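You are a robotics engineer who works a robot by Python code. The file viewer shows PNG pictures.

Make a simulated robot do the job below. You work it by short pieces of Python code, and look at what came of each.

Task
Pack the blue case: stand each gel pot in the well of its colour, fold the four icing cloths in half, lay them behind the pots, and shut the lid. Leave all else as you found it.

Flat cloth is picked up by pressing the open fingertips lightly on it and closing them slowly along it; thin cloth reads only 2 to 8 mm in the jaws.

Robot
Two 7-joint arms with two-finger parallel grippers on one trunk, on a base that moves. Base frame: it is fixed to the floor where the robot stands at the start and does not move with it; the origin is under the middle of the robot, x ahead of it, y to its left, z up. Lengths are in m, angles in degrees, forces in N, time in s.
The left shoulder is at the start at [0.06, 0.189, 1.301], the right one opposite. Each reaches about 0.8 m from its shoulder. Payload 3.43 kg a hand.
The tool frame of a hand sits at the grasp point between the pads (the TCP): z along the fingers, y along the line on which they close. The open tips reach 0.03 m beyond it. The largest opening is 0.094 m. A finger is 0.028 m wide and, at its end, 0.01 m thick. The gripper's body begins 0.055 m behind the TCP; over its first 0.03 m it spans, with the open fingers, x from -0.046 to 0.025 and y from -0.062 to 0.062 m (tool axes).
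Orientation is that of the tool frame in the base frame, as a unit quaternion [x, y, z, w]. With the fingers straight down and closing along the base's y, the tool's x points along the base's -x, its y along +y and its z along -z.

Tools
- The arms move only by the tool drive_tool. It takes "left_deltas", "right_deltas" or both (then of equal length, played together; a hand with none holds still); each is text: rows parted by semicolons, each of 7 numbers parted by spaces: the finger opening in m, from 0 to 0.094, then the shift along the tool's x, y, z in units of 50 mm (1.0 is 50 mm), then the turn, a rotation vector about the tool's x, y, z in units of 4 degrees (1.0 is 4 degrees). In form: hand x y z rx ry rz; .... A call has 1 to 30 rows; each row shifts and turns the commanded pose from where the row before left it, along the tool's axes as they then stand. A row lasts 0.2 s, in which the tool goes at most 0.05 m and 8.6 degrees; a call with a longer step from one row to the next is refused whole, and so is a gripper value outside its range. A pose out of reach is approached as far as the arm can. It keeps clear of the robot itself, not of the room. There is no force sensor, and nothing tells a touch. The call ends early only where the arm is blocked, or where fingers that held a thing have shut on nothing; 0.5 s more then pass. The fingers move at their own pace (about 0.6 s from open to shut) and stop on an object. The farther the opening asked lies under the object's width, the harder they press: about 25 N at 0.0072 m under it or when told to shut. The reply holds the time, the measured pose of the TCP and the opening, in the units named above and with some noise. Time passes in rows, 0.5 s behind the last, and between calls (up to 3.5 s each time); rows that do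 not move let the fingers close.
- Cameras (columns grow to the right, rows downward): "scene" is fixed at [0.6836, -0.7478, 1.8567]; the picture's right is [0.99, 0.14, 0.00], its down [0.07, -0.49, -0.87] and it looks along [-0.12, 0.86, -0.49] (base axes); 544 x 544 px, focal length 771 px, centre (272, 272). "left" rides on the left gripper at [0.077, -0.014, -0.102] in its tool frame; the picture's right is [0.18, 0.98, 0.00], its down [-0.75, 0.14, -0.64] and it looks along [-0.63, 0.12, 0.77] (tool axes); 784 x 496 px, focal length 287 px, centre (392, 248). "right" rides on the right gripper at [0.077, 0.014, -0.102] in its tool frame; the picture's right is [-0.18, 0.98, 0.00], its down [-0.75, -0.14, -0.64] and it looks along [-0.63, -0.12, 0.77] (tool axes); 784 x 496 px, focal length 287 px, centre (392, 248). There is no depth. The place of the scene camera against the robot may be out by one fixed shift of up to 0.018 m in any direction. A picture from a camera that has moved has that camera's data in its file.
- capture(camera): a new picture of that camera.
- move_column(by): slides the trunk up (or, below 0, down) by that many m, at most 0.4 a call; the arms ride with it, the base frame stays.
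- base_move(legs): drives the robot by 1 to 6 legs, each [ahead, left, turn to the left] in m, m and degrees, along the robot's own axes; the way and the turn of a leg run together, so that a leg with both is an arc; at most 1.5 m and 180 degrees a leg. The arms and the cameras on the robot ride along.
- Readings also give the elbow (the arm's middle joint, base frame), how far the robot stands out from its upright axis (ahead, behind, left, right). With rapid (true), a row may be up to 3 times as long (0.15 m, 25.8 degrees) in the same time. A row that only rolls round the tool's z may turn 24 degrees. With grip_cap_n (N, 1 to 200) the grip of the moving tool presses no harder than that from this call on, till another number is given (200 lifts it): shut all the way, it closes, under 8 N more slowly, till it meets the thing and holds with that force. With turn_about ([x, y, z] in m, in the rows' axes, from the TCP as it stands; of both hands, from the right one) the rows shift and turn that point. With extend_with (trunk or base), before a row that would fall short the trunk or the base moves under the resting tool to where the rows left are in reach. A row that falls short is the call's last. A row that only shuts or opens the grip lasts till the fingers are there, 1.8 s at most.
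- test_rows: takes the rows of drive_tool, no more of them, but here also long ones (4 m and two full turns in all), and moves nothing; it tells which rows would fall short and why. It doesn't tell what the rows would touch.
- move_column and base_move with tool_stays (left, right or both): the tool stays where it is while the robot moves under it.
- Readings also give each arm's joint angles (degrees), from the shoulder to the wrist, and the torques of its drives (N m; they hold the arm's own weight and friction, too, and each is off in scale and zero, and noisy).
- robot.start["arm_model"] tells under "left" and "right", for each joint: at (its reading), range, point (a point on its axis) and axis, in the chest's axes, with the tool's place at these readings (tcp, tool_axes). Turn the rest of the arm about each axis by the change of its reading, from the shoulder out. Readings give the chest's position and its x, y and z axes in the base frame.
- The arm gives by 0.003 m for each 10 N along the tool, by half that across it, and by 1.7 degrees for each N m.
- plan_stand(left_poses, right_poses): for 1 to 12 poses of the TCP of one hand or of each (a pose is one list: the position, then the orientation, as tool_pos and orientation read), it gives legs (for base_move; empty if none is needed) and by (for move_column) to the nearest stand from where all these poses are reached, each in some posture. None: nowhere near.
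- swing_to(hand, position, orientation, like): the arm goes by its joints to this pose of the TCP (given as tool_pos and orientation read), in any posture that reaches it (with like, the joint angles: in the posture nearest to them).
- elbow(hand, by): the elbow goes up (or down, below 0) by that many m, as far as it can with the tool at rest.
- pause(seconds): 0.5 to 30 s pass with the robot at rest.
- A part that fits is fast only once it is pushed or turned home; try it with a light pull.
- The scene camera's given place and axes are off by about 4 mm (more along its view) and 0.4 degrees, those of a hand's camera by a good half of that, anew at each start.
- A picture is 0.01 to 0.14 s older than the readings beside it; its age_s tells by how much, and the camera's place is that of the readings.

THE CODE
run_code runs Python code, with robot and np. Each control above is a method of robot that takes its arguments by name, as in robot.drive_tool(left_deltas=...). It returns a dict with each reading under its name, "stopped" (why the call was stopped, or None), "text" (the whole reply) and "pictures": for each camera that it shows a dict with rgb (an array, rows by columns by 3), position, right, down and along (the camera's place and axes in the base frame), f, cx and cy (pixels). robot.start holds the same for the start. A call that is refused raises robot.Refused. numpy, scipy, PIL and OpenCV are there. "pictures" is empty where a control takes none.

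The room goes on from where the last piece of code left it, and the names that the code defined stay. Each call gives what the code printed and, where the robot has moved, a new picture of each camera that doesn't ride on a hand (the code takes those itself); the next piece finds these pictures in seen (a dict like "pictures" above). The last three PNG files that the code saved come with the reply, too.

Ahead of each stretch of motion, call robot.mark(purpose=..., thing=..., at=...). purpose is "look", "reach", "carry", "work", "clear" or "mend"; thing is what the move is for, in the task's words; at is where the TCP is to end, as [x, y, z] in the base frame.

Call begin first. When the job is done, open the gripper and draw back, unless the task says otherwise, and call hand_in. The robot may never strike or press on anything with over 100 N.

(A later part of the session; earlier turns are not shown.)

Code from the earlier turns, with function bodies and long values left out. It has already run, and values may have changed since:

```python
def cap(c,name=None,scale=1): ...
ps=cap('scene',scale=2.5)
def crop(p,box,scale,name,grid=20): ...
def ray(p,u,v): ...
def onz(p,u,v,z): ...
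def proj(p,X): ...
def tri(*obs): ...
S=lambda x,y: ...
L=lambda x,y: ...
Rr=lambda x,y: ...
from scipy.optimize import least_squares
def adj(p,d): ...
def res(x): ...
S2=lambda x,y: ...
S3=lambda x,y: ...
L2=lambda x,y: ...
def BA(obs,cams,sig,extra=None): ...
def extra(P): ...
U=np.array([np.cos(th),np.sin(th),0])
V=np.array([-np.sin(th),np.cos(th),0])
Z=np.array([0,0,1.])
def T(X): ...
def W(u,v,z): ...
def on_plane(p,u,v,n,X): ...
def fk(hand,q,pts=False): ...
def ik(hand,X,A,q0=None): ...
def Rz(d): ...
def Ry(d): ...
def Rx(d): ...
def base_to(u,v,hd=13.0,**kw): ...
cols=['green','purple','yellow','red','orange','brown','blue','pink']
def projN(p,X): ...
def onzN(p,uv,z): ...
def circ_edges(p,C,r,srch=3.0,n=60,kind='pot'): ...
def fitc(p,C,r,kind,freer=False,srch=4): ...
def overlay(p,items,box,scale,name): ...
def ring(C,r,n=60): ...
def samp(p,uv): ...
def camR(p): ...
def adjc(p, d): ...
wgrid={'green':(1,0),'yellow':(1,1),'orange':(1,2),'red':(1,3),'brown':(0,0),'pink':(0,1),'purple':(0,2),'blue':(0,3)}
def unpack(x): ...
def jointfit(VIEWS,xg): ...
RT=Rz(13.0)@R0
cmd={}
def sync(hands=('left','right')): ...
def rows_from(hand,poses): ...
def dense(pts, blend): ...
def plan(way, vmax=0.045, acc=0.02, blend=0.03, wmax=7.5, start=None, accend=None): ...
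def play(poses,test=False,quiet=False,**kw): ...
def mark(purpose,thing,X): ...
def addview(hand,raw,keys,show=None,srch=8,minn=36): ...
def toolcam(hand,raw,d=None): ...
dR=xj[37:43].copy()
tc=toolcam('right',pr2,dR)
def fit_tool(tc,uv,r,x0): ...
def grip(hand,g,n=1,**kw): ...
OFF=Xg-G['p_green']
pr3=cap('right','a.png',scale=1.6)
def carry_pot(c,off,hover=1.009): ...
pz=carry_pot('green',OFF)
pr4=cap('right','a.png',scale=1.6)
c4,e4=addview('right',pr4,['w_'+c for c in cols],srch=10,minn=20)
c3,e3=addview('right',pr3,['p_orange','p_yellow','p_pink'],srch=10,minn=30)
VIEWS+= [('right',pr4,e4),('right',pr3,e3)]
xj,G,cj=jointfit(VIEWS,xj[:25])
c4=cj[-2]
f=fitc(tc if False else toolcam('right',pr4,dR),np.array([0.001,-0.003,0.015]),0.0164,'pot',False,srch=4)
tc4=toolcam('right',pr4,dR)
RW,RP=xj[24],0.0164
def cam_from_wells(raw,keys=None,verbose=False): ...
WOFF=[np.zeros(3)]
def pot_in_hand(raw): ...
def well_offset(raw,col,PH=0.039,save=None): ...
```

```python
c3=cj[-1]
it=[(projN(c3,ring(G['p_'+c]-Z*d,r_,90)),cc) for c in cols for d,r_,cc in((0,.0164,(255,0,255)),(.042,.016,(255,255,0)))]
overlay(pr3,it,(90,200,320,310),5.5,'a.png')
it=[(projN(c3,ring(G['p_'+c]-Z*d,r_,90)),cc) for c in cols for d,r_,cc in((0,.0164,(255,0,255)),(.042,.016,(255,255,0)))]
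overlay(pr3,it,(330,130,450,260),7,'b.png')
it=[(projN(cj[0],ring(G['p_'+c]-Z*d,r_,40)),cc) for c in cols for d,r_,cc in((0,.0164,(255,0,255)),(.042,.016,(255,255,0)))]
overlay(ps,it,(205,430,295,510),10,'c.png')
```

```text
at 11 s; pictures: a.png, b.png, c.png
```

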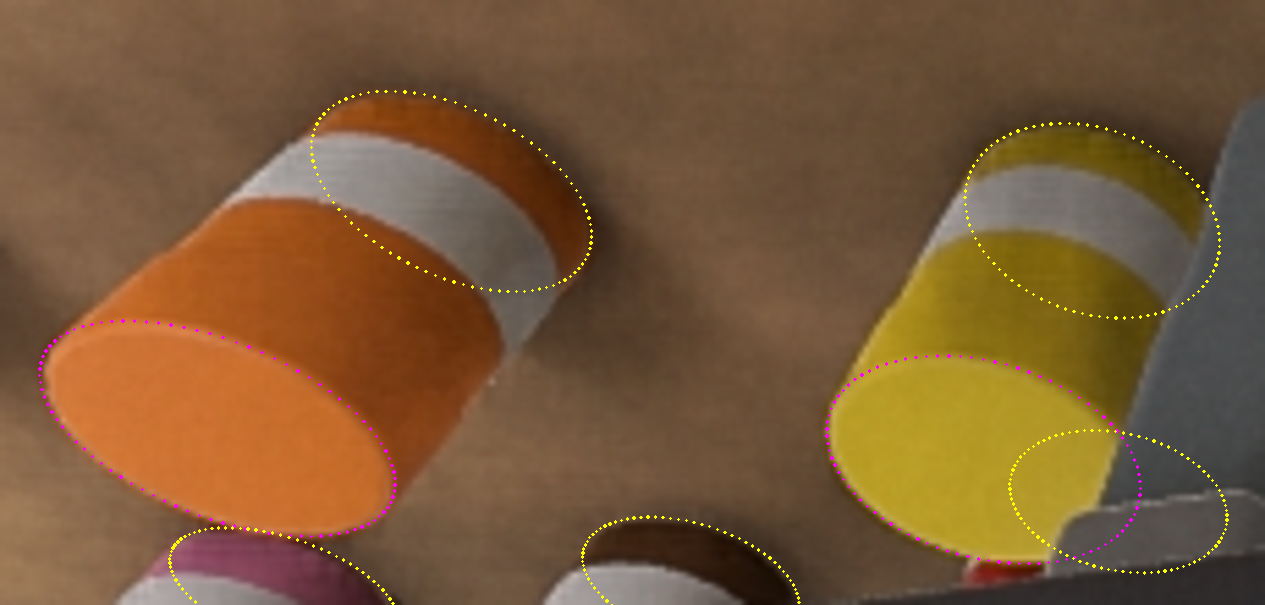

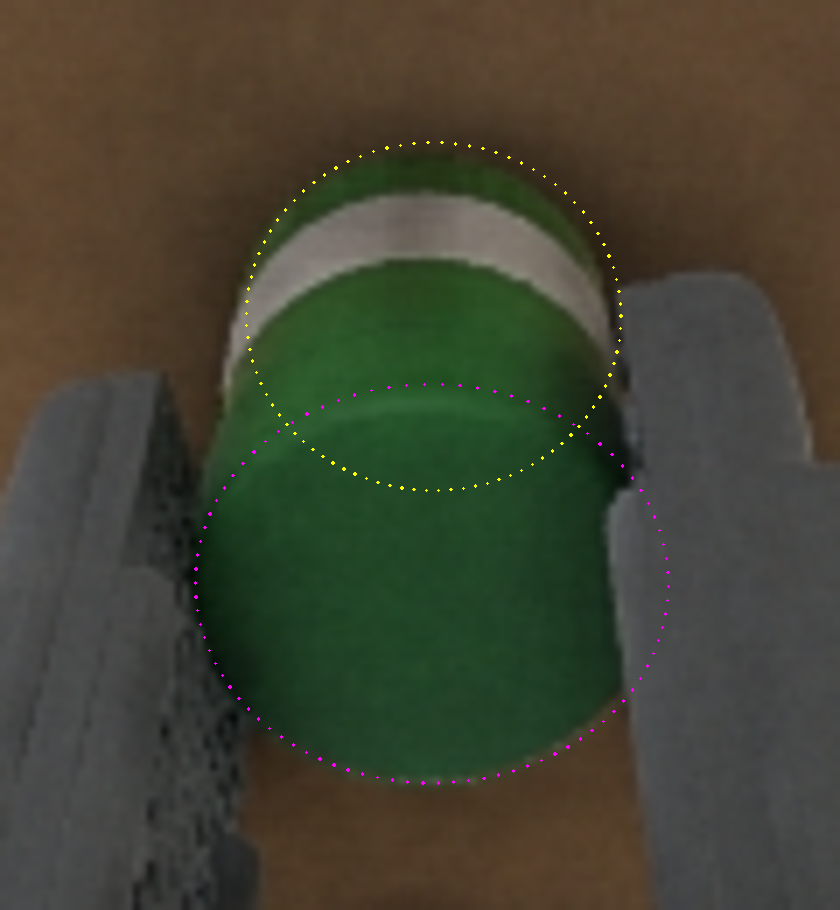

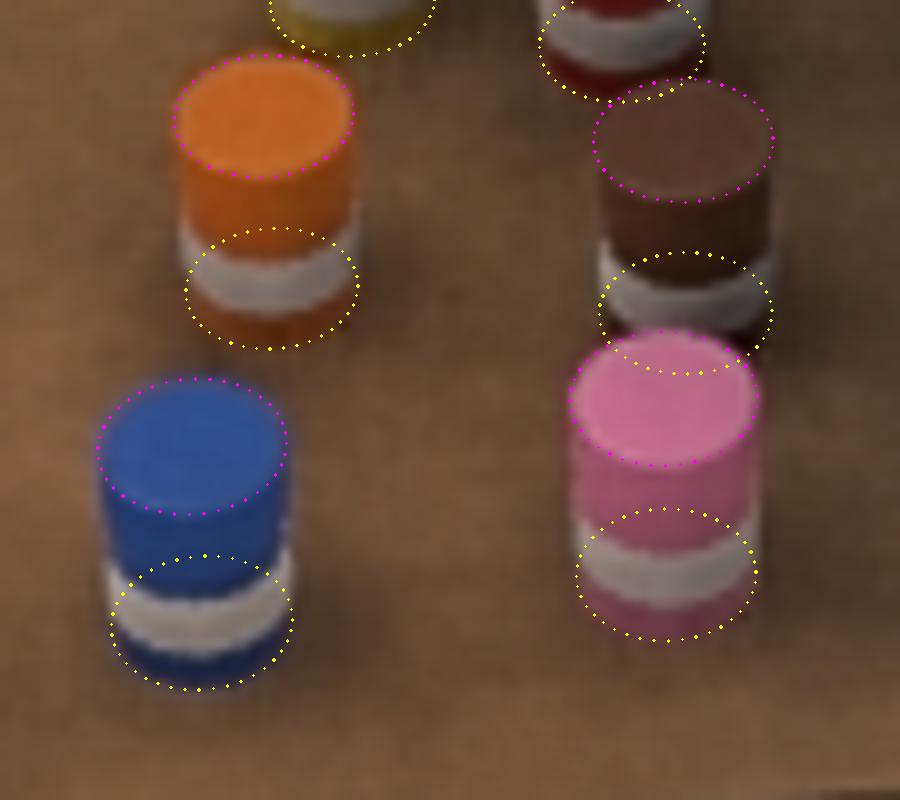

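```python
d,pt=well_offset(pr4,'green',PH=0.042)
X0,_,g=cmd['right'];X1=X0+d+Z*0.002
r=play({'right':[(X0+d*[.8,.8,.5],RT,g),(X1,RT,g)]})
pr5=cap('right','b.png',scale=1)
d,pt=well_offset(pr5,'green',PH=0.042,save='a.png')
```

```text
{'w_green': 52, 'w_purple': 52, 'w_yellow': 90, 'w_red': 54, 'w_orange': 90, 'w_brown': 55, 'w_pink': 62} med res mm 0.07741027941504317
pot top in tool [ 0.0006 -0.0028  0.0165] 42 tilt [-0.31  0.18] well-bottom (u,v,z) mm [  1.27   3.4  -12.9 ]
right n 2 t 12.1 at [0.2767 0.0628 0.9983] err mm [-0.6 -0.7  0.2] deg [ 0.23 -0.03  0.1 ] gap 0.0316
{'w_green': 44, 'w_purple': 52, 'w_yellow': 90, 'w_red': 47, 'w_orange': 90, 'w_brown': 57, 'w_pink': 62} med res mm 0.07650360237576592
pot top in tool [ 0.0006 -0.0028  0.0165] 38 tilt [-0.35  0.18] well-bottom (u,v,z) mm [ 0.37 -1.33 -1.68]
at 12 s; pictures: scene, b.png, a.png
```

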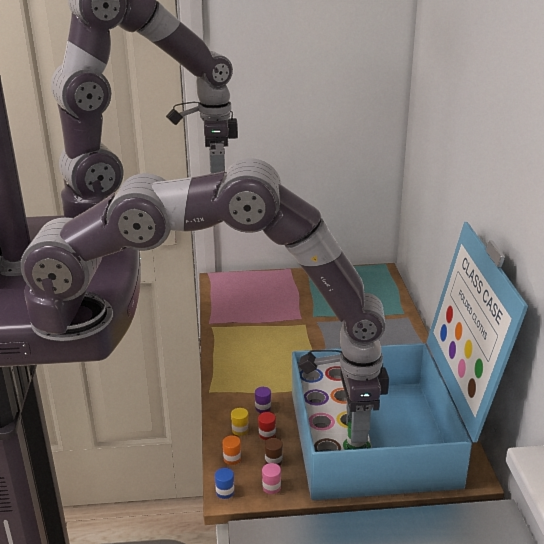

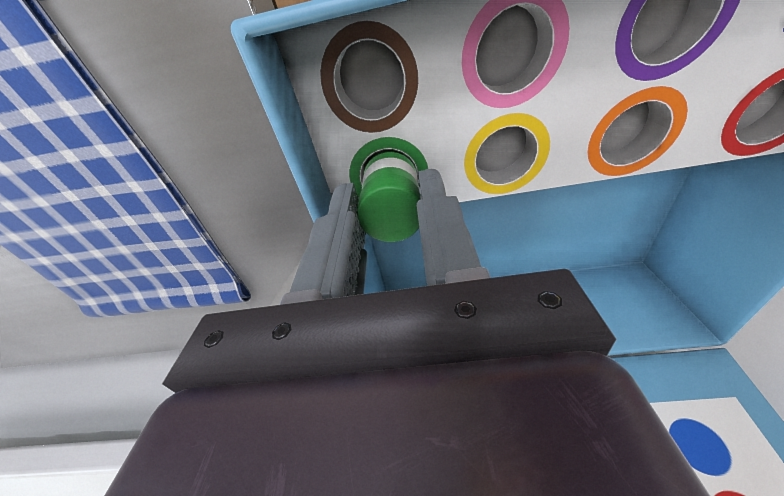

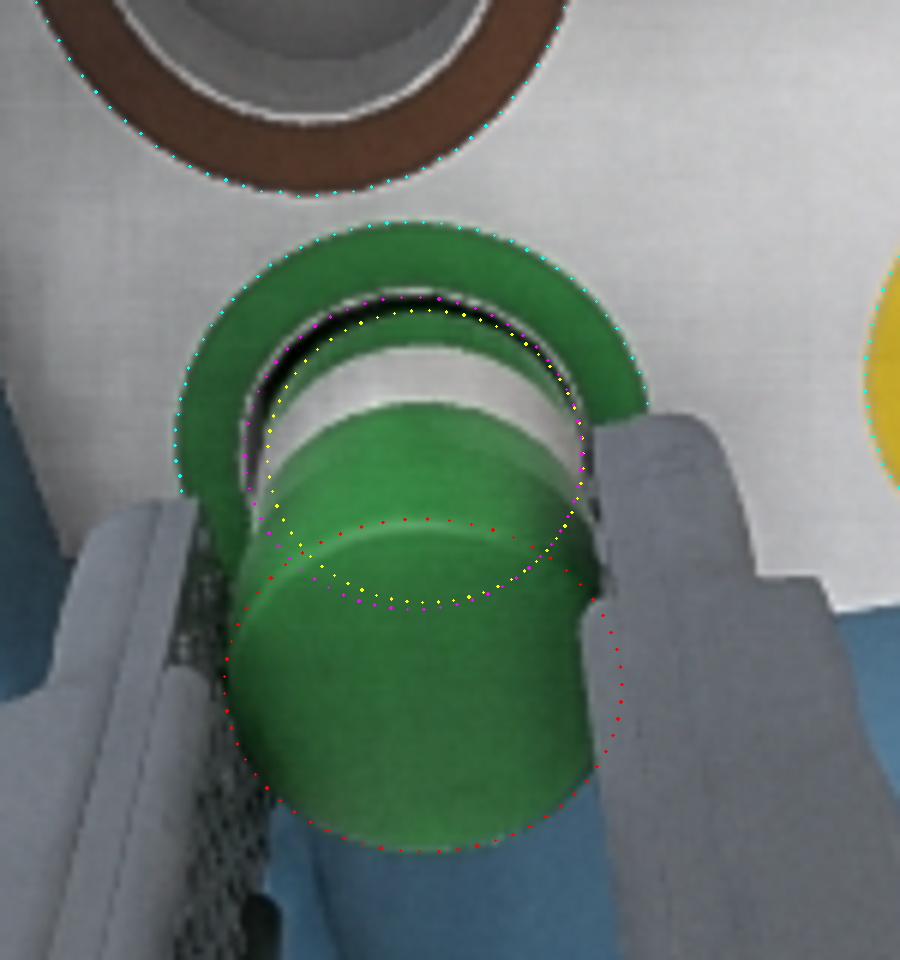

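```python
X0,_,g=cmd['right'];dd=d*[.85,.85,0]
X1=X0+dd+Z*(d[2]-0.0172)
r=play({'right':[(X0+dd-Z*0.0005,RT,g),(X0+dd-Z*0.007,RT,g),(X1+Z*0.003,RT,g),(X1,RT,g)]})
pr6=cap('right','b.png',scale=1)
d,pt=well_offset(pr6,'green',PH=0.042,save='a.png')
```

```text
right n 4 t 13.2 at [0.2773 0.0613 0.9782] err mm [-0.4 -1.  -1. ] deg [ 0.23 -0.03  0.1 ] gap 0.0316
{'w_green': 33, 'w_purple': 48, 'w_yellow': 90, 'w_orange': 88, 'w_brown': 58, 'w_pink': 63} med res mm 0.09005620085427053
pot top in tool [ 0.0008 -0.0027  0.0163] 46 tilt [-0.37  0.16] well-bottom (u,v,z) mm [-0.1   0.07 17.58]
at 13 s; pictures: scene, b.png, a.png
```

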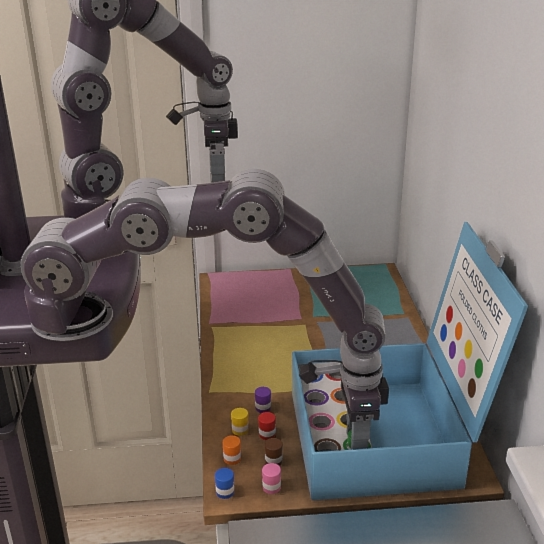

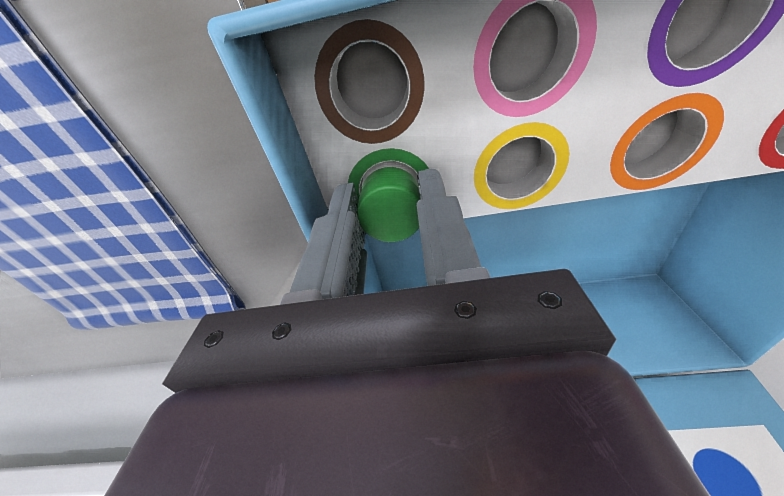

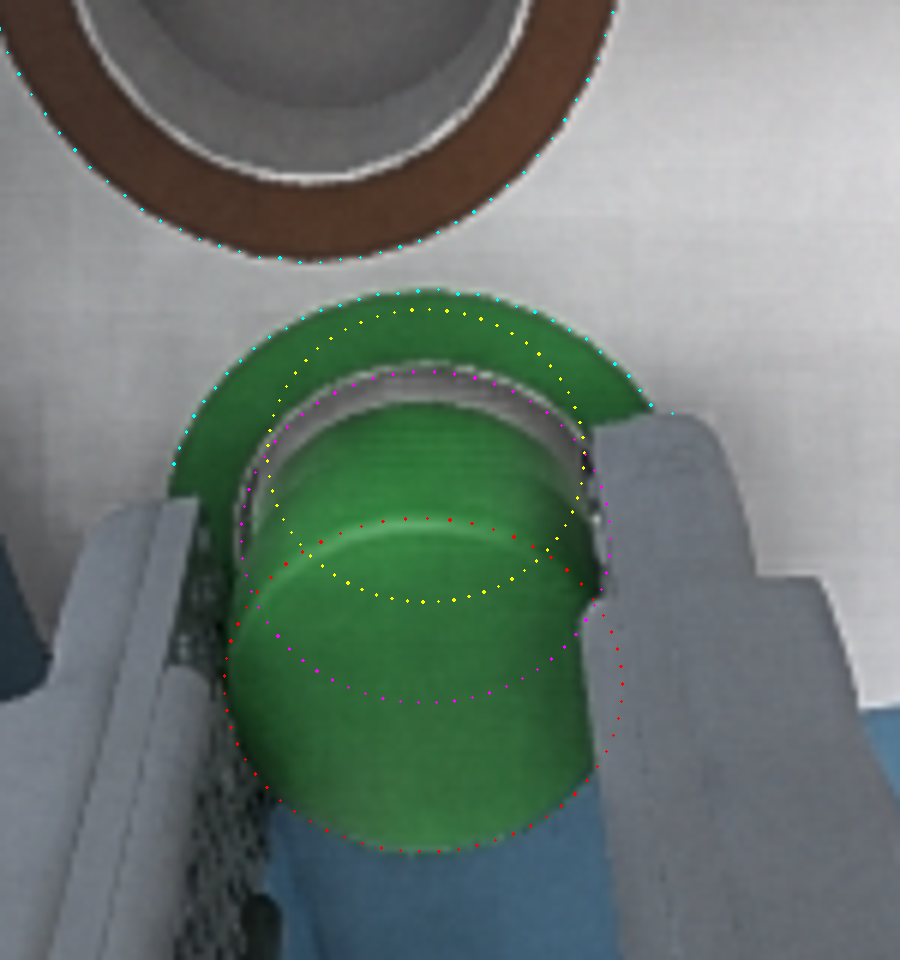

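```python
OFFW=cmd['right'][0]-G['w_green']-np.array([0,0,0]);print(T(cmd['right'][0])-T(G['w_green']))
OFFP=0.003*U+0.0022*V+Z*0.0145
def release_and_reach(prev,c):
    X0,_,_=cmd['right'];Xg=G['p_'+c]+OFFP
    A=X0.copy();A[2]=1.035;B=Xg.copy();B[2]=1.035
    mark('clear',prev+' gel pot',A)
    play({'right':[(X0,RT,0.044)]},quiet=True)
    mark('reach',c+' gel pot',Xg)
    pz=plan({'right':[(A,RT,0.044),(B,RT,0.052),(Xg,RT,0.052)]},blend=[0.025,0.035],acc=0.02,accend=0.014)
    pz['right']+=[(Xg,RT,0.052),(Xg,RT,0.023)]
    return pz
X0=cmd['right'][0]
pz=release_and_reach('green','yellow')
print(np.array([T(a[0]) for a in pz['right']]))
r=play(pz)
p_=cap('right','a.png',scale=1.3);pt,pe=pot_in_hand(p_);print(pt,len(pe))
```

```text
[0.0037 0.0037 0.0406]
[[0.2777 0.0623 0.9939]
 [0.2744 0.0648 1.0261]
 [0.2439 0.088  1.035 ]
 [0.2111 0.1129 1.035 ]
 [0.1783 0.1378 1.035 ]
 [0.1454 0.1628 1.035 ]
 [0.1126 0.1877 1.035 ]
 [0.0832 0.2101 1.022 ]
 [0.079  0.2133 0.9817]
 [0.079  0.2133 0.9471]
 [0.079  0.2133 0.9253]
 [0.079  0.2133 0.9164]
 [0.079  0.2133 0.9164]
 [0.079  0.2133 0.9164]]
right n 14 t 17.2 at [0.0787 0.2127 0.9169] err mm [-0.3 -0.6  0.5] deg [ 0.24  0.09 -0.03] gap 0.0316
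[ 0.001  -0.0029  0.0153] 37
at 17 s; pictures: scene, a.png
```

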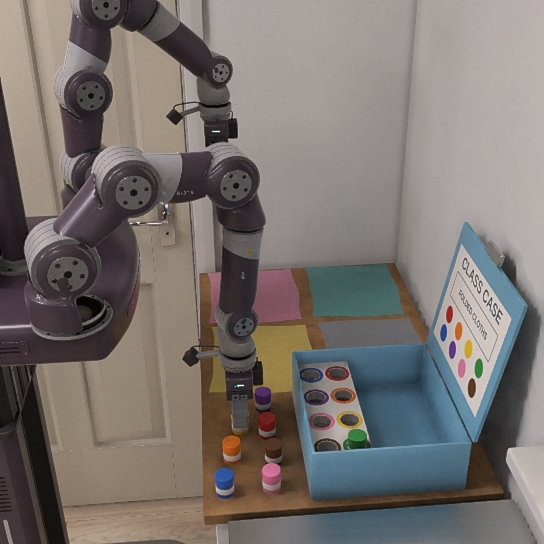

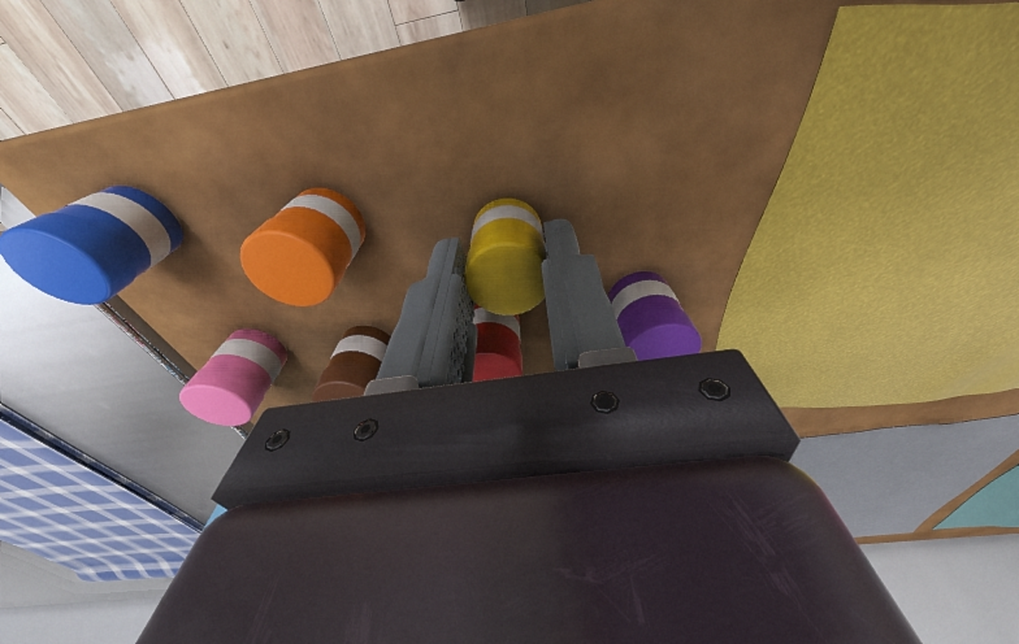

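```python
def clear_wall(pz,below):
    pts=np.array([T(cmd['right'][0])]+[T(a[0]) for a in pz['right']])
    q=np.concatenate([np.linspace(a,b,10) for a,b in zip(pts[:-1],pts[1:])])
    du=np.maximum(np.abs(q[:,0]-0.1935)-0.003-0.017,0);dz=np.maximum(q[:,2]-below-0.970,0)
    return np.hypot(du,dz).min()
def do_carry(c):
    off=OFFW*[1,1,0]+U*(pt[0]-0.0007)
    pz=carry_pot(c,off,hover=1.001)
    cw=clear_wall(pz,0.058);print('wall clearance',round(cw,4));assert cw>0.006
    r=play(pz);p_=cap('right','b.png')
    d,pt_=well_offset(p_,c,PH=0.042,save='a.png')
    err=np.array(r['right_tool_pos'])-cmd['right'][0]
    return d,err
d,err=do_carry('yellow')
```

```text
wall clearance 0.022
right n 11 t 20.0 at [0.2774 0.1311 1.0004] err mm [-0.6 -1.2 -0.6] deg [ 0.23 -0.03  0.1 ] gap 0.0316
{'w_green': 58, 'w_purple': 60, 'w_yellow': 50, 'w_red': 90, 'w_orange': 90, 'w_brown': 57, 'w_blue': 50, 'w_pink': 60} med res mm 0.08231934432230067
pot top in tool [ 0.     -0.0029  0.0167] 35 tilt [-0.3   0.12] well-bottom (u,v,z) mm [-1.38  0.61 -4.04]
at 20 s; pictures: scene, b.png, a.png
```

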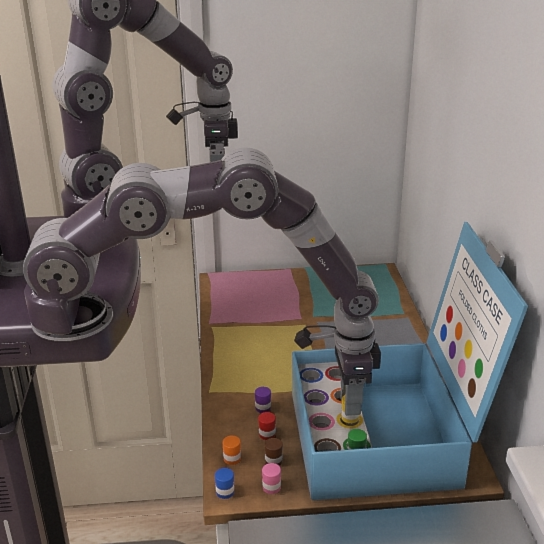

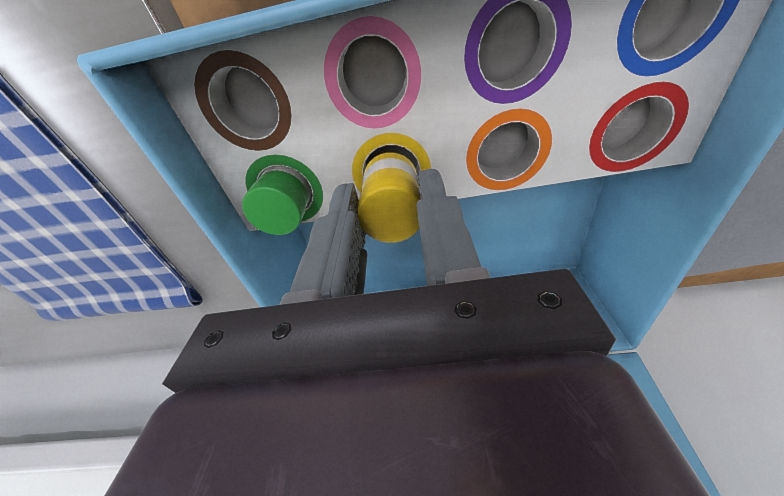

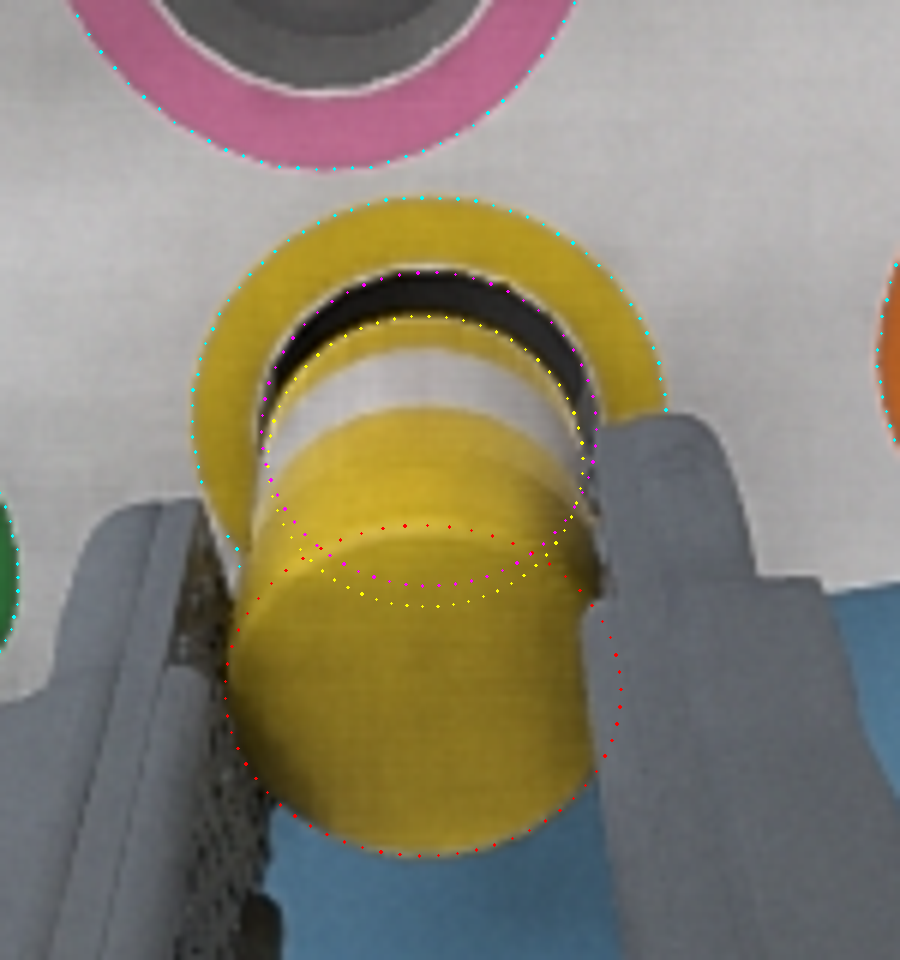

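```python
def pot_in_hand(raw):
    t=toolcam('right',raw,dR);best=None
    for x0 in (0.0007,-0.0015,0.003):
        f=fitc(t,np.array([x0,-0.0028,0.0164]),RP,'pot',False,srch=4)
        if f is not None and (best is None or len(f[2])>len(best[2])): best=f
    if best is None: return None,None
    return best[0],best[2]
ESS=-0.0005*U-0.0009*V
def insert(c,d,err):
    X0,_,g=cmd['right'];dd=(d+0.7*(err-ESS))*[1,1,0]
    assert np.linalg.norm(dd)<0.005 and -0.008<d[2]<-0.001
    X1=X0+dd+Z*(d[2]+err[2]+0.0006-0.0170)
    r=play({'right':[(X0+dd-Z*0.001,RT,g),(X0+dd+Z*(d[2]-0.003),RT,g),(X1+Z*0.004,RT,g),(X1,RT,g)]})
    p_=cap('right','b.png');d2,pt2=well_offset(p_,c,PH=0.042,save='a.png')
    print('cmd-well',T(X1)-T(G['w_'+c]),'pt',pt2)
    return d2
p_=cap('right','b.png');d,pt=well_offset(p_,'yellow',PH=0.042)
d2=insert('yellow',d,err)
```

```text
{'w_green': 58, 'w_purple': 59, 'w_yellow': 50, 'w_red': 90, 'w_orange': 90, 'w_brown': 55, 'w_blue': 50, 'w_pink': 58} med res mm 0.08127804977173247
pot top in tool [ 0.0002 -0.0029  0.0164] 39 tilt [-0.28  0.12] well-bottom (u,v,z) mm [-1.16  0.58 -4.37]
right n 4 t 21.2 at [0.2764 0.1314 0.9796] err mm [-0.3 -1.2 -0. ] deg [ 0.23 -0.03  0.1 ] gap 0.0316
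{'w_green': 49, 'w_purple': 61, 'w_yellow': 34, 'w_red': 90, 'w_orange': 90, 'w_brown': 56, 'w_blue': 49, 'w_pink': 60} med res mm 0.08348784675262996
pot top in tool [ 0.0004 -0.0029  0.0164] 47 tilt [-0.3   0.11] well-bottom (u,v,z) mm [ 0.02  0.   16.31]
cmd-well [0.0027 0.0041 0.0411] pt [ 0.0004 -0.0029  0.0164]
at 21 s; pictures: scene, b.png, a.png
```

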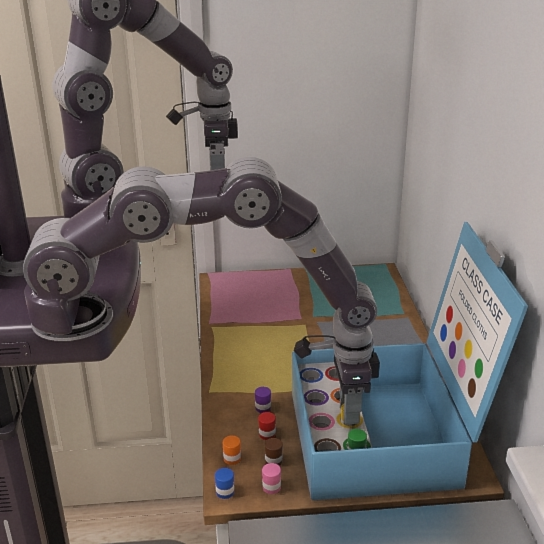

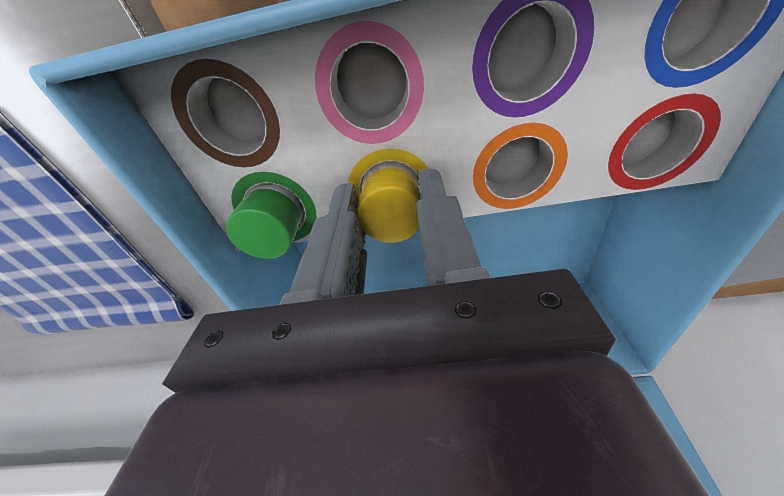

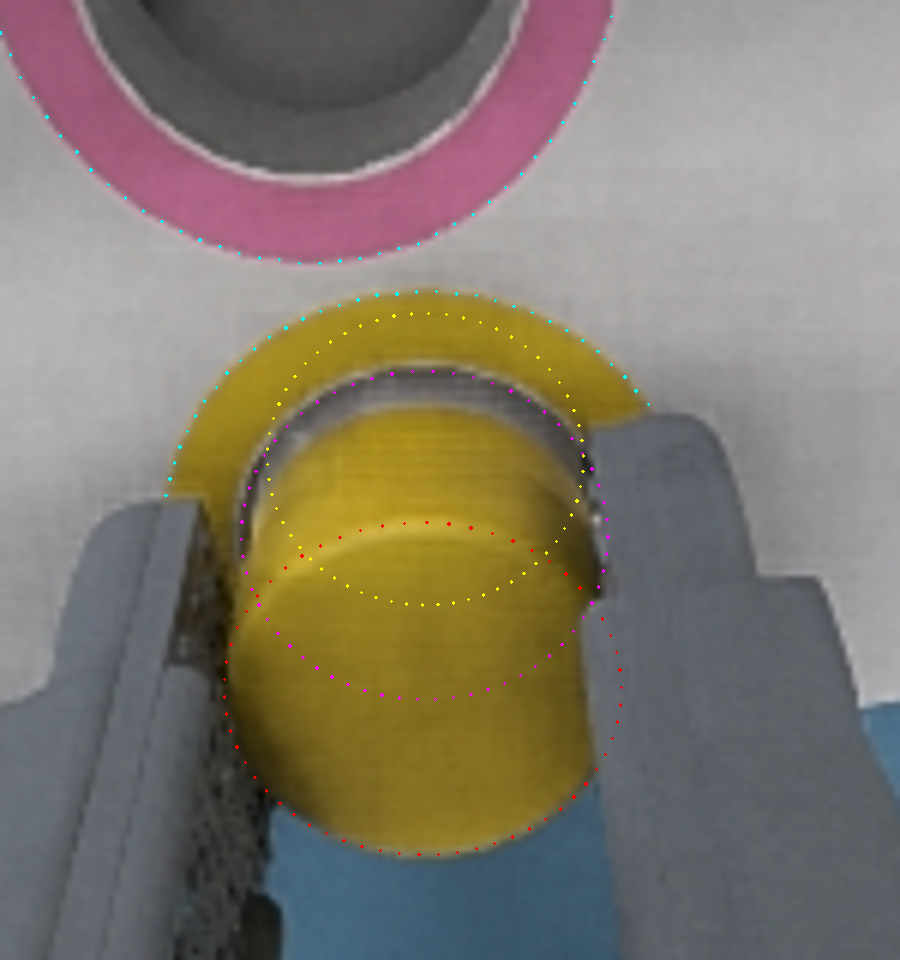

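```python
OFFW=0.003*U+0.004*V
def fetch(prev,c):
    global pt
    pz=release_and_reach(prev,c)
    cw=clear_wall(pz,0.03);print('finger clearance',round(cw,4));assert cw>0.008
    r=play(pz);assert 0.029<r['right_finger_gap']<0.034
    p_=cap('right','c.png');pt,pe=pot_in_hand(p_);print('in hand',pt,len(pe))
    return do_carry(c)
d,err=fetch('yellow','orange')
```

```text
finger clearance 0.035
right n 13 t 24.8 at [0.0589 0.134  0.916 ] err mm [-0.7 -1.2 -0.4] deg [ 0.13  0.1  -0.03] gap 0.0316
in hand [-0.001  -0.003   0.0164] 38
wall clearance 0.022
right n 11 t 27.4 at [0.2744 0.2015 1.0012] err mm [-1.1 -0.9  0.2] deg [0.13 0.1  0.1 ] gap 0.0316
{'w_green': 58, 'w_purple': 60, 'w_yellow': 60, 'w_red': 90, 'w_orange': 45, 'w_brown': 60, 'w_blue': 56, 'w_pink': 63} med res mm 0.07420631178040732
pot top in tool [-0.0006 -0.0031  0.0164] 35 tilt [-0.33 -0.  ] well-bottom (u,v,z) mm [ 0.55  0.46 -5.24]
at 27 s; pictures: scene, c.png, b.png, a.png
```

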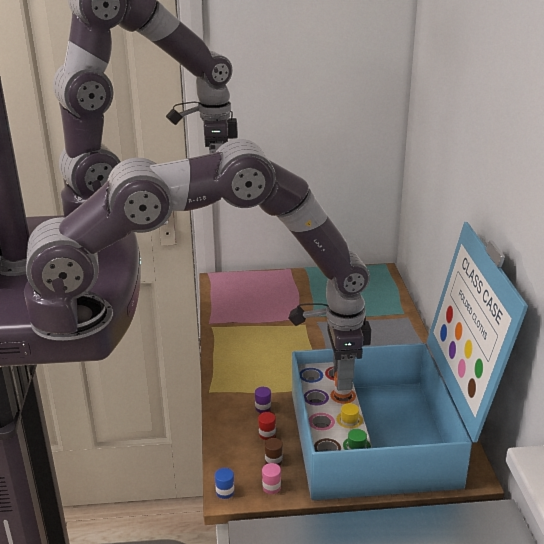

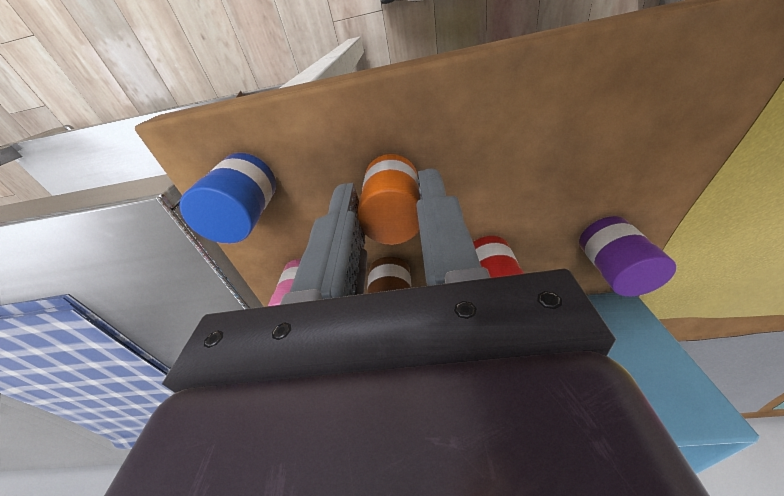

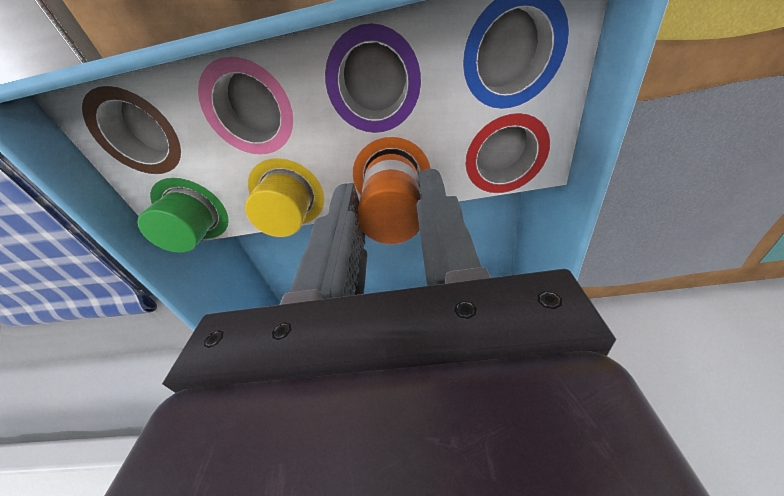

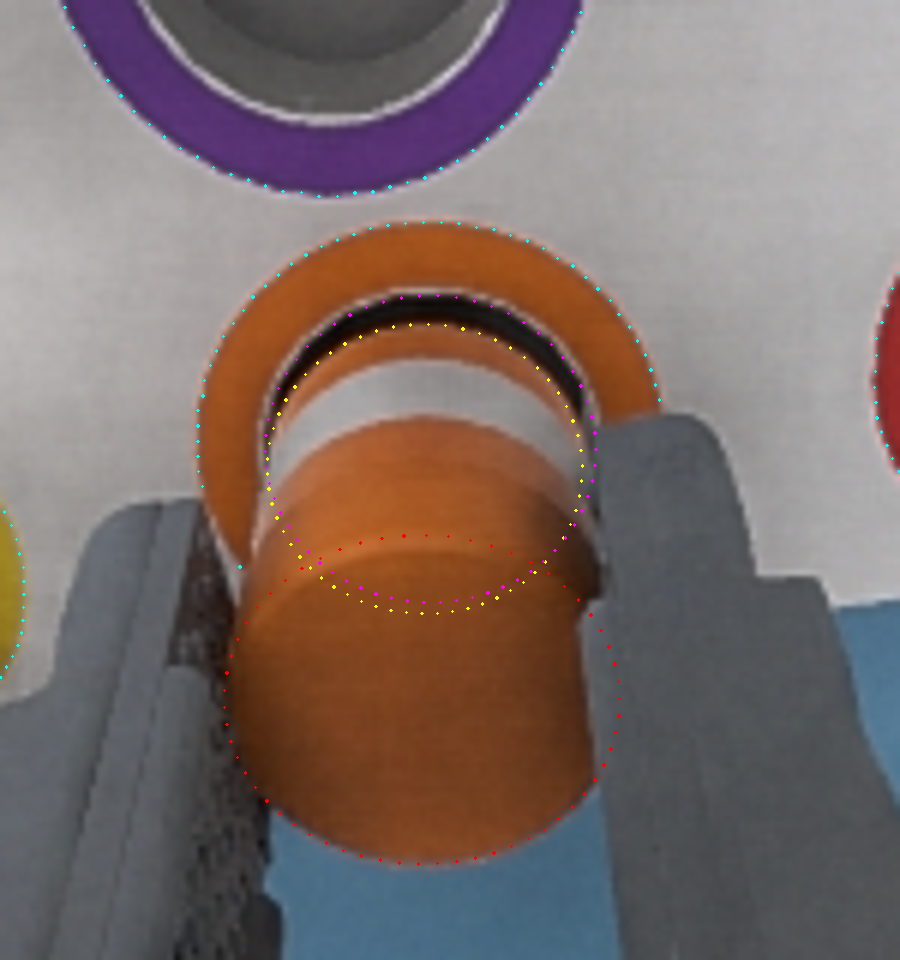

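```python
d2=insert('orange',d,err)
assert d2[2]>0.0145 and np.linalg.norm(d2[:2])<0.0015
d,err=fetch('orange','red')
```

```text
right n 4 t 28.8 at [0.2747 0.202  0.9796] err mm [-0.9 -0.9  0. ] deg [0.13 0.1  0.1 ] gap 0.0316
{'w_green': 58, 'w_purple': 61, 'w_yellow': 53, 'w_red': 90, 'w_orange': 31, 'w_brown': 61, 'w_blue': 58, 'w_pink': 61} med res mm 0.07978130994562918
pot top in tool [-0.0006 -0.0031  0.0164] 43 tilt [-0.27 -0.01] well-bottom (u,v,z) mm [ 0.08 -0.05 16.45]
cmd-well [0.0015 0.0044 0.041 ] pt [-0.0006 -0.0031  0.0164]
finger clearance 0.0329
right n 11 t 32.2 at [0.1291 0.1943 0.9164] err mm [-1.1 -0.7  0. ] deg [ 0.1  -0.13 -0.14] gap 0.0316
in hand [-0.0004 -0.0031  0.0164] 27
wall clearance 0.0157
right n 10 t 35.2 at [0.2749 0.2715 1.0012] err mm [-1.1 -0.9  0.2] deg [ 0.21 -0.14  0.1 ] gap 0.0316
{'w_green': 51, 'w_purple': 59, 'w_yellow': 58, 'w_red': 33, 'w_orange': 61, 'w_brown': 53, 'w_blue': 49, 'w_pink': 64} med res mm 0.07990423719306597
pot top in tool [-0.0004 -0.0029  0.0164] 36 tilt [-0.1   0.05] well-bottom (u,v,z) mm [-0.62  0.52 -5.25]
at 35 s; pictures: scene, c.png, b.png, a.png
```

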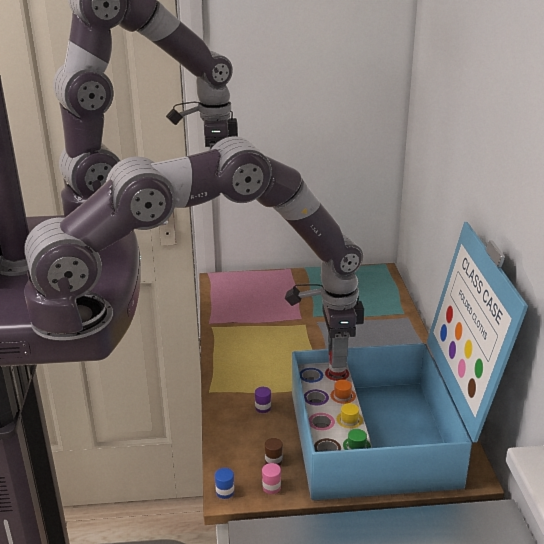

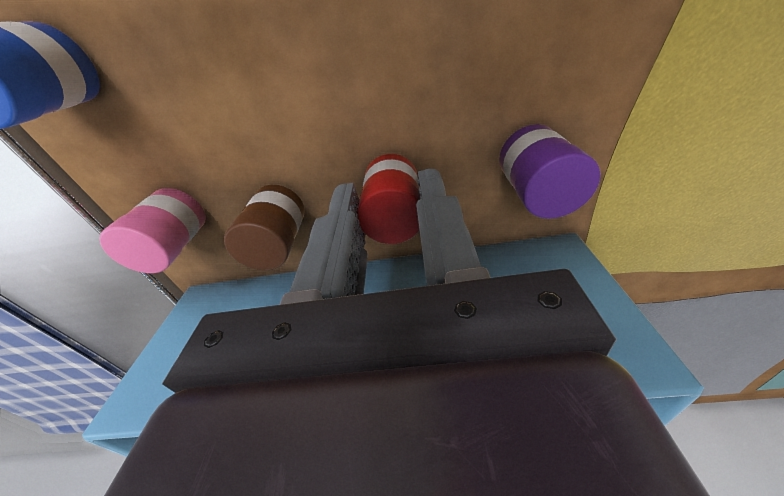

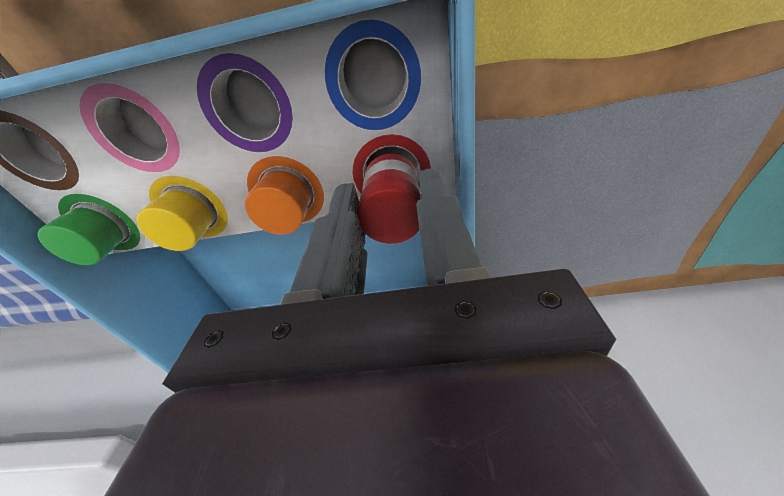

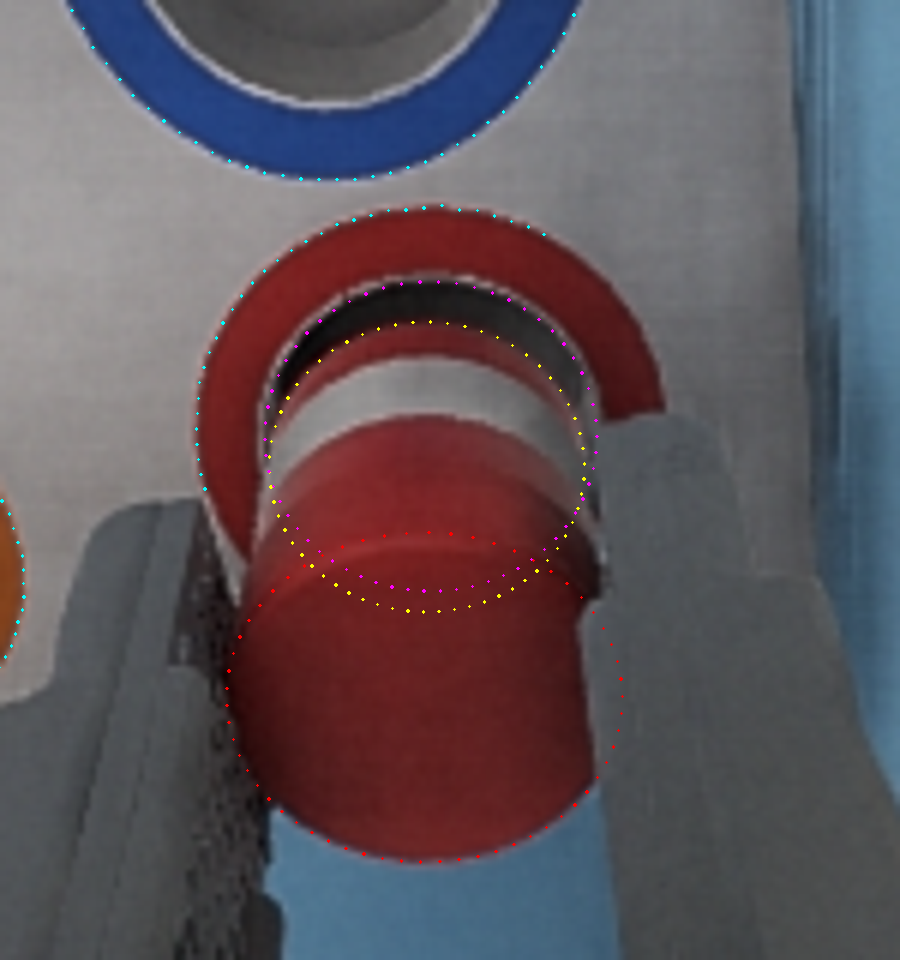

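```python
def release_and_reach(prev,c):
    X0,_,_=cmd['right'];Xg=G['p_'+c]+OFFP
    A=X0.copy();A[2]=1.04;B=Xg.copy();B[2]=1.04
    mark('clear',prev+' gel pot',A)
    play({'right':[(X0,RT,0.040)]},quiet=True)
    mark('reach',c+' gel pot',Xg)
    pz=plan({'right':[(A,RT,0.040),(B,RT,0.052),(Xg,RT,0.052)]},blend=[0.025,0.035],acc=0.02,accend=0.014)
    pz['right']+=[(Xg,RT,0.052),(Xg,RT,0.023)]
    return pz
def carry_pot(c,off,hover=1.009):
    X0,_,g=cmd['right'];Xw=G['w_'+c]+off;Xw[2]=hover
    front=wgrid[c][0]==0
    A=X0.copy();A[2]=1.056 if front else 1.05;B=Xw.copy();B[2]=A[2]
    mark('carry',c+' gel pot',[Xw[0],Xw[1],0.979])
    return plan({'right':[(A,RT,g),(B,RT,g),(Xw,RT,g)]},blend=[0.05,0.022] if front else [0.075,0.035],acc=0.02,accend=0.011 if front else 0.014)
OFFW=0.0028*U+0.0044*V
d2=insert('red',d,err)
assert d2[2]>0.0145 and np.linalg.norm(d2[:2])<0.0015
d,err=fetch('red','purple')
```

```text
right n 4 t 36.4 at [0.2742 0.2713 0.9797] err mm [-0.8 -1.6  0.1] deg [ 0.1  -0.13  0.1 ] gap 0.0316
{'w_green': 43, 'w_purple': 58, 'w_yellow': 59, 'w_red': 15, 'w_orange': 41, 'w_blue': 44, 'w_pink': 63} med res mm 0.07535938464433428
pot top in tool [-0.0004 -0.003   0.0164] 40 tilt [0.01 0.07] well-bottom (u,v,z) mm [ 0.18  0.48 16.28]
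cmd-well [0.0008 0.0045 0.041 ] pt [-0.0004 -0.003   0.0164]
finger clearance 0.04
right n 12 t 40.0 at [0.1279 0.2743 0.9167] err mm [-0.9 -0.9  0.3] deg [ 0.    0.   -0.03] gap 0.0316
in hand [ 0.0004 -0.0029  0.0164] 44
wall clearance 0.0105
right n 10 t 42.5 at [0.2237 0.2007 1.001 ] err mm [-1.  -2.2  0. ] deg [ 0.23 -0.03 -0.03] gap 0.0316
{'w_green': 60, 'w_yellow': 29, 'w_red': 53, 'w_orange': 14, 'w_brown': 58, 'w_blue': 53, 'w_pink': 60} med res mm 0.07528208739668654
pot top in tool [ 0.0003 -0.0028  0.0164] 33 tilt [-0.3  0.2] well-bottom (u,v,z) mm [ 0.24  0.26 -4.67]
at 42 s; pictures: scene, c.png, b.png, a.png
```

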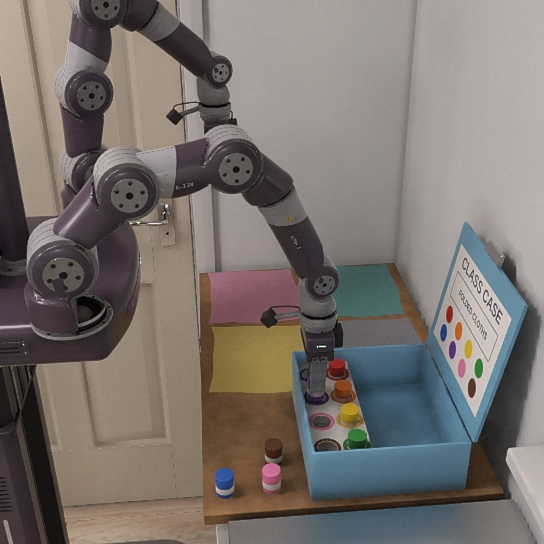

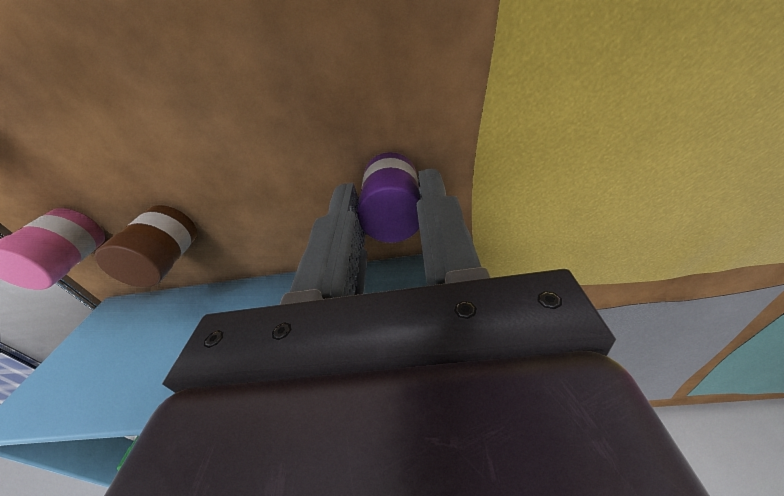

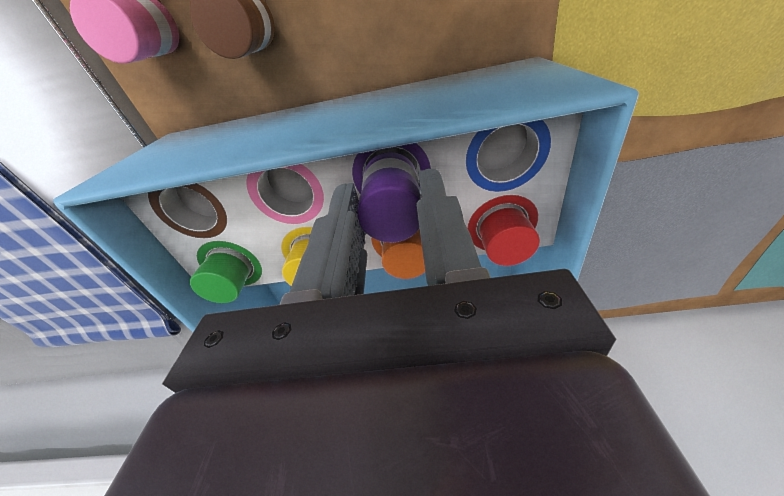

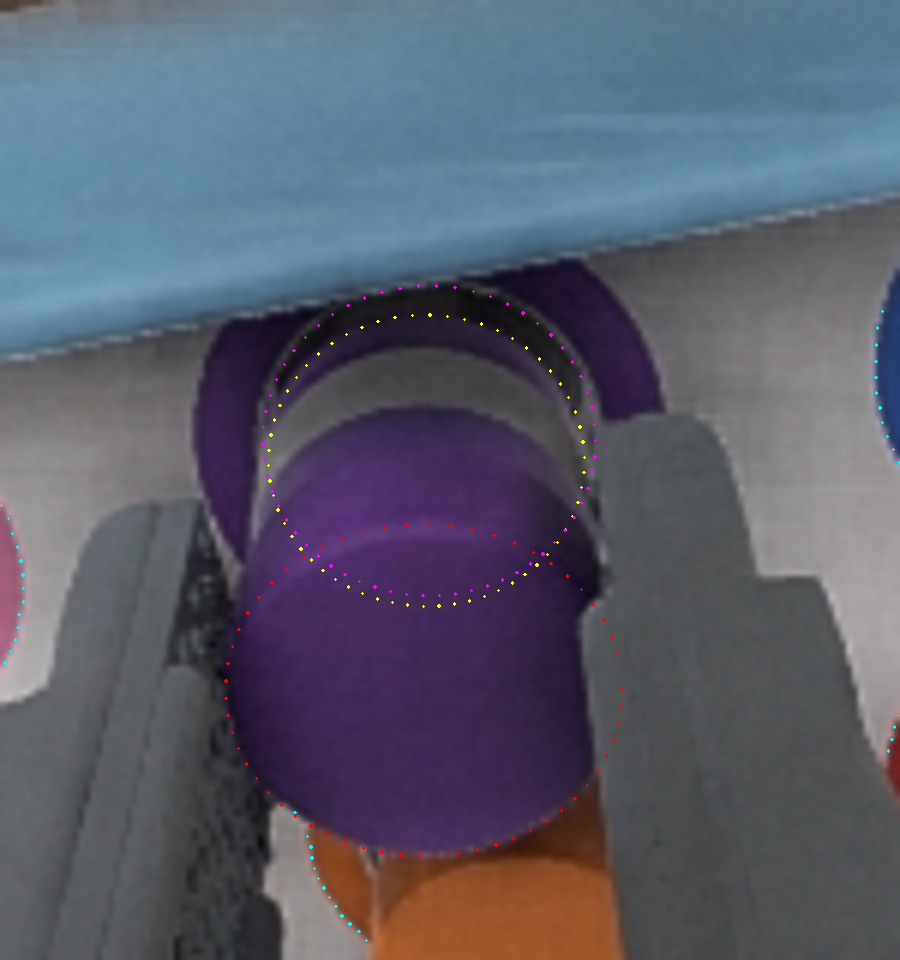

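```python
ESS=-0.0007*U-0.0013*V
d2=insert('purple',d,err)
assert d2[2]>0.0145 and np.linalg.norm(d2[:2])<0.0015
OFFW=0.003*U+0.0038*V
d,err=fetch('purple','brown')
```

```text
right n 4 t 43.7 at [0.2234 0.2007 0.9798] err mm [-1.3 -1.9 -0.1] deg [ 0.23 -0.03 -0.03] gap 0.0316
{'w_green': 60, 'w_yellow': 29, 'w_red': 37, 'w_brown': 57, 'w_blue': 46, 'w_pink': 47} med res mm 0.07281416818199181
pot top in tool [ 0.0004 -0.0027  0.0164] 46 tilt [-0.27  0.21] well-bottom (u,v,z) mm [ 0.71  0.24 16.36]
cmd-well [0.0025 0.004  0.0414] pt [ 0.0004 -0.0027  0.0164]
finger clearance 0.011
right n 11 t 47.0 at [0.1341 0.1193 0.9158] err mm [-1.5 -1.4 -0.6] deg [-0.03 -0.23 -0.03] gap 0.0316
in hand [-0.0022 -0.0029  0.0164] 35
wall clearance 0.008
right n 9 t 49.4 at [0.221  0.06   1.0012] err mm [-1.1 -2.5  0.2] deg [ 0.11 -0.01  0.1 ] gap 0.0316
{'w_yellow': 51, 'w_red': 57, 'w_orange': 47, 'w_blue': 36, 'w_pink': 50} med res mm 0.07790272290745734
pot top in tool [-0.0021 -0.0029  0.0164] 44 tilt [-0.4   0.15] well-bottom (u,v,z) mm [ 1.46  0.91 -4.64]
at 49 s; pictures: scene, c.png, b.png, a.png
```

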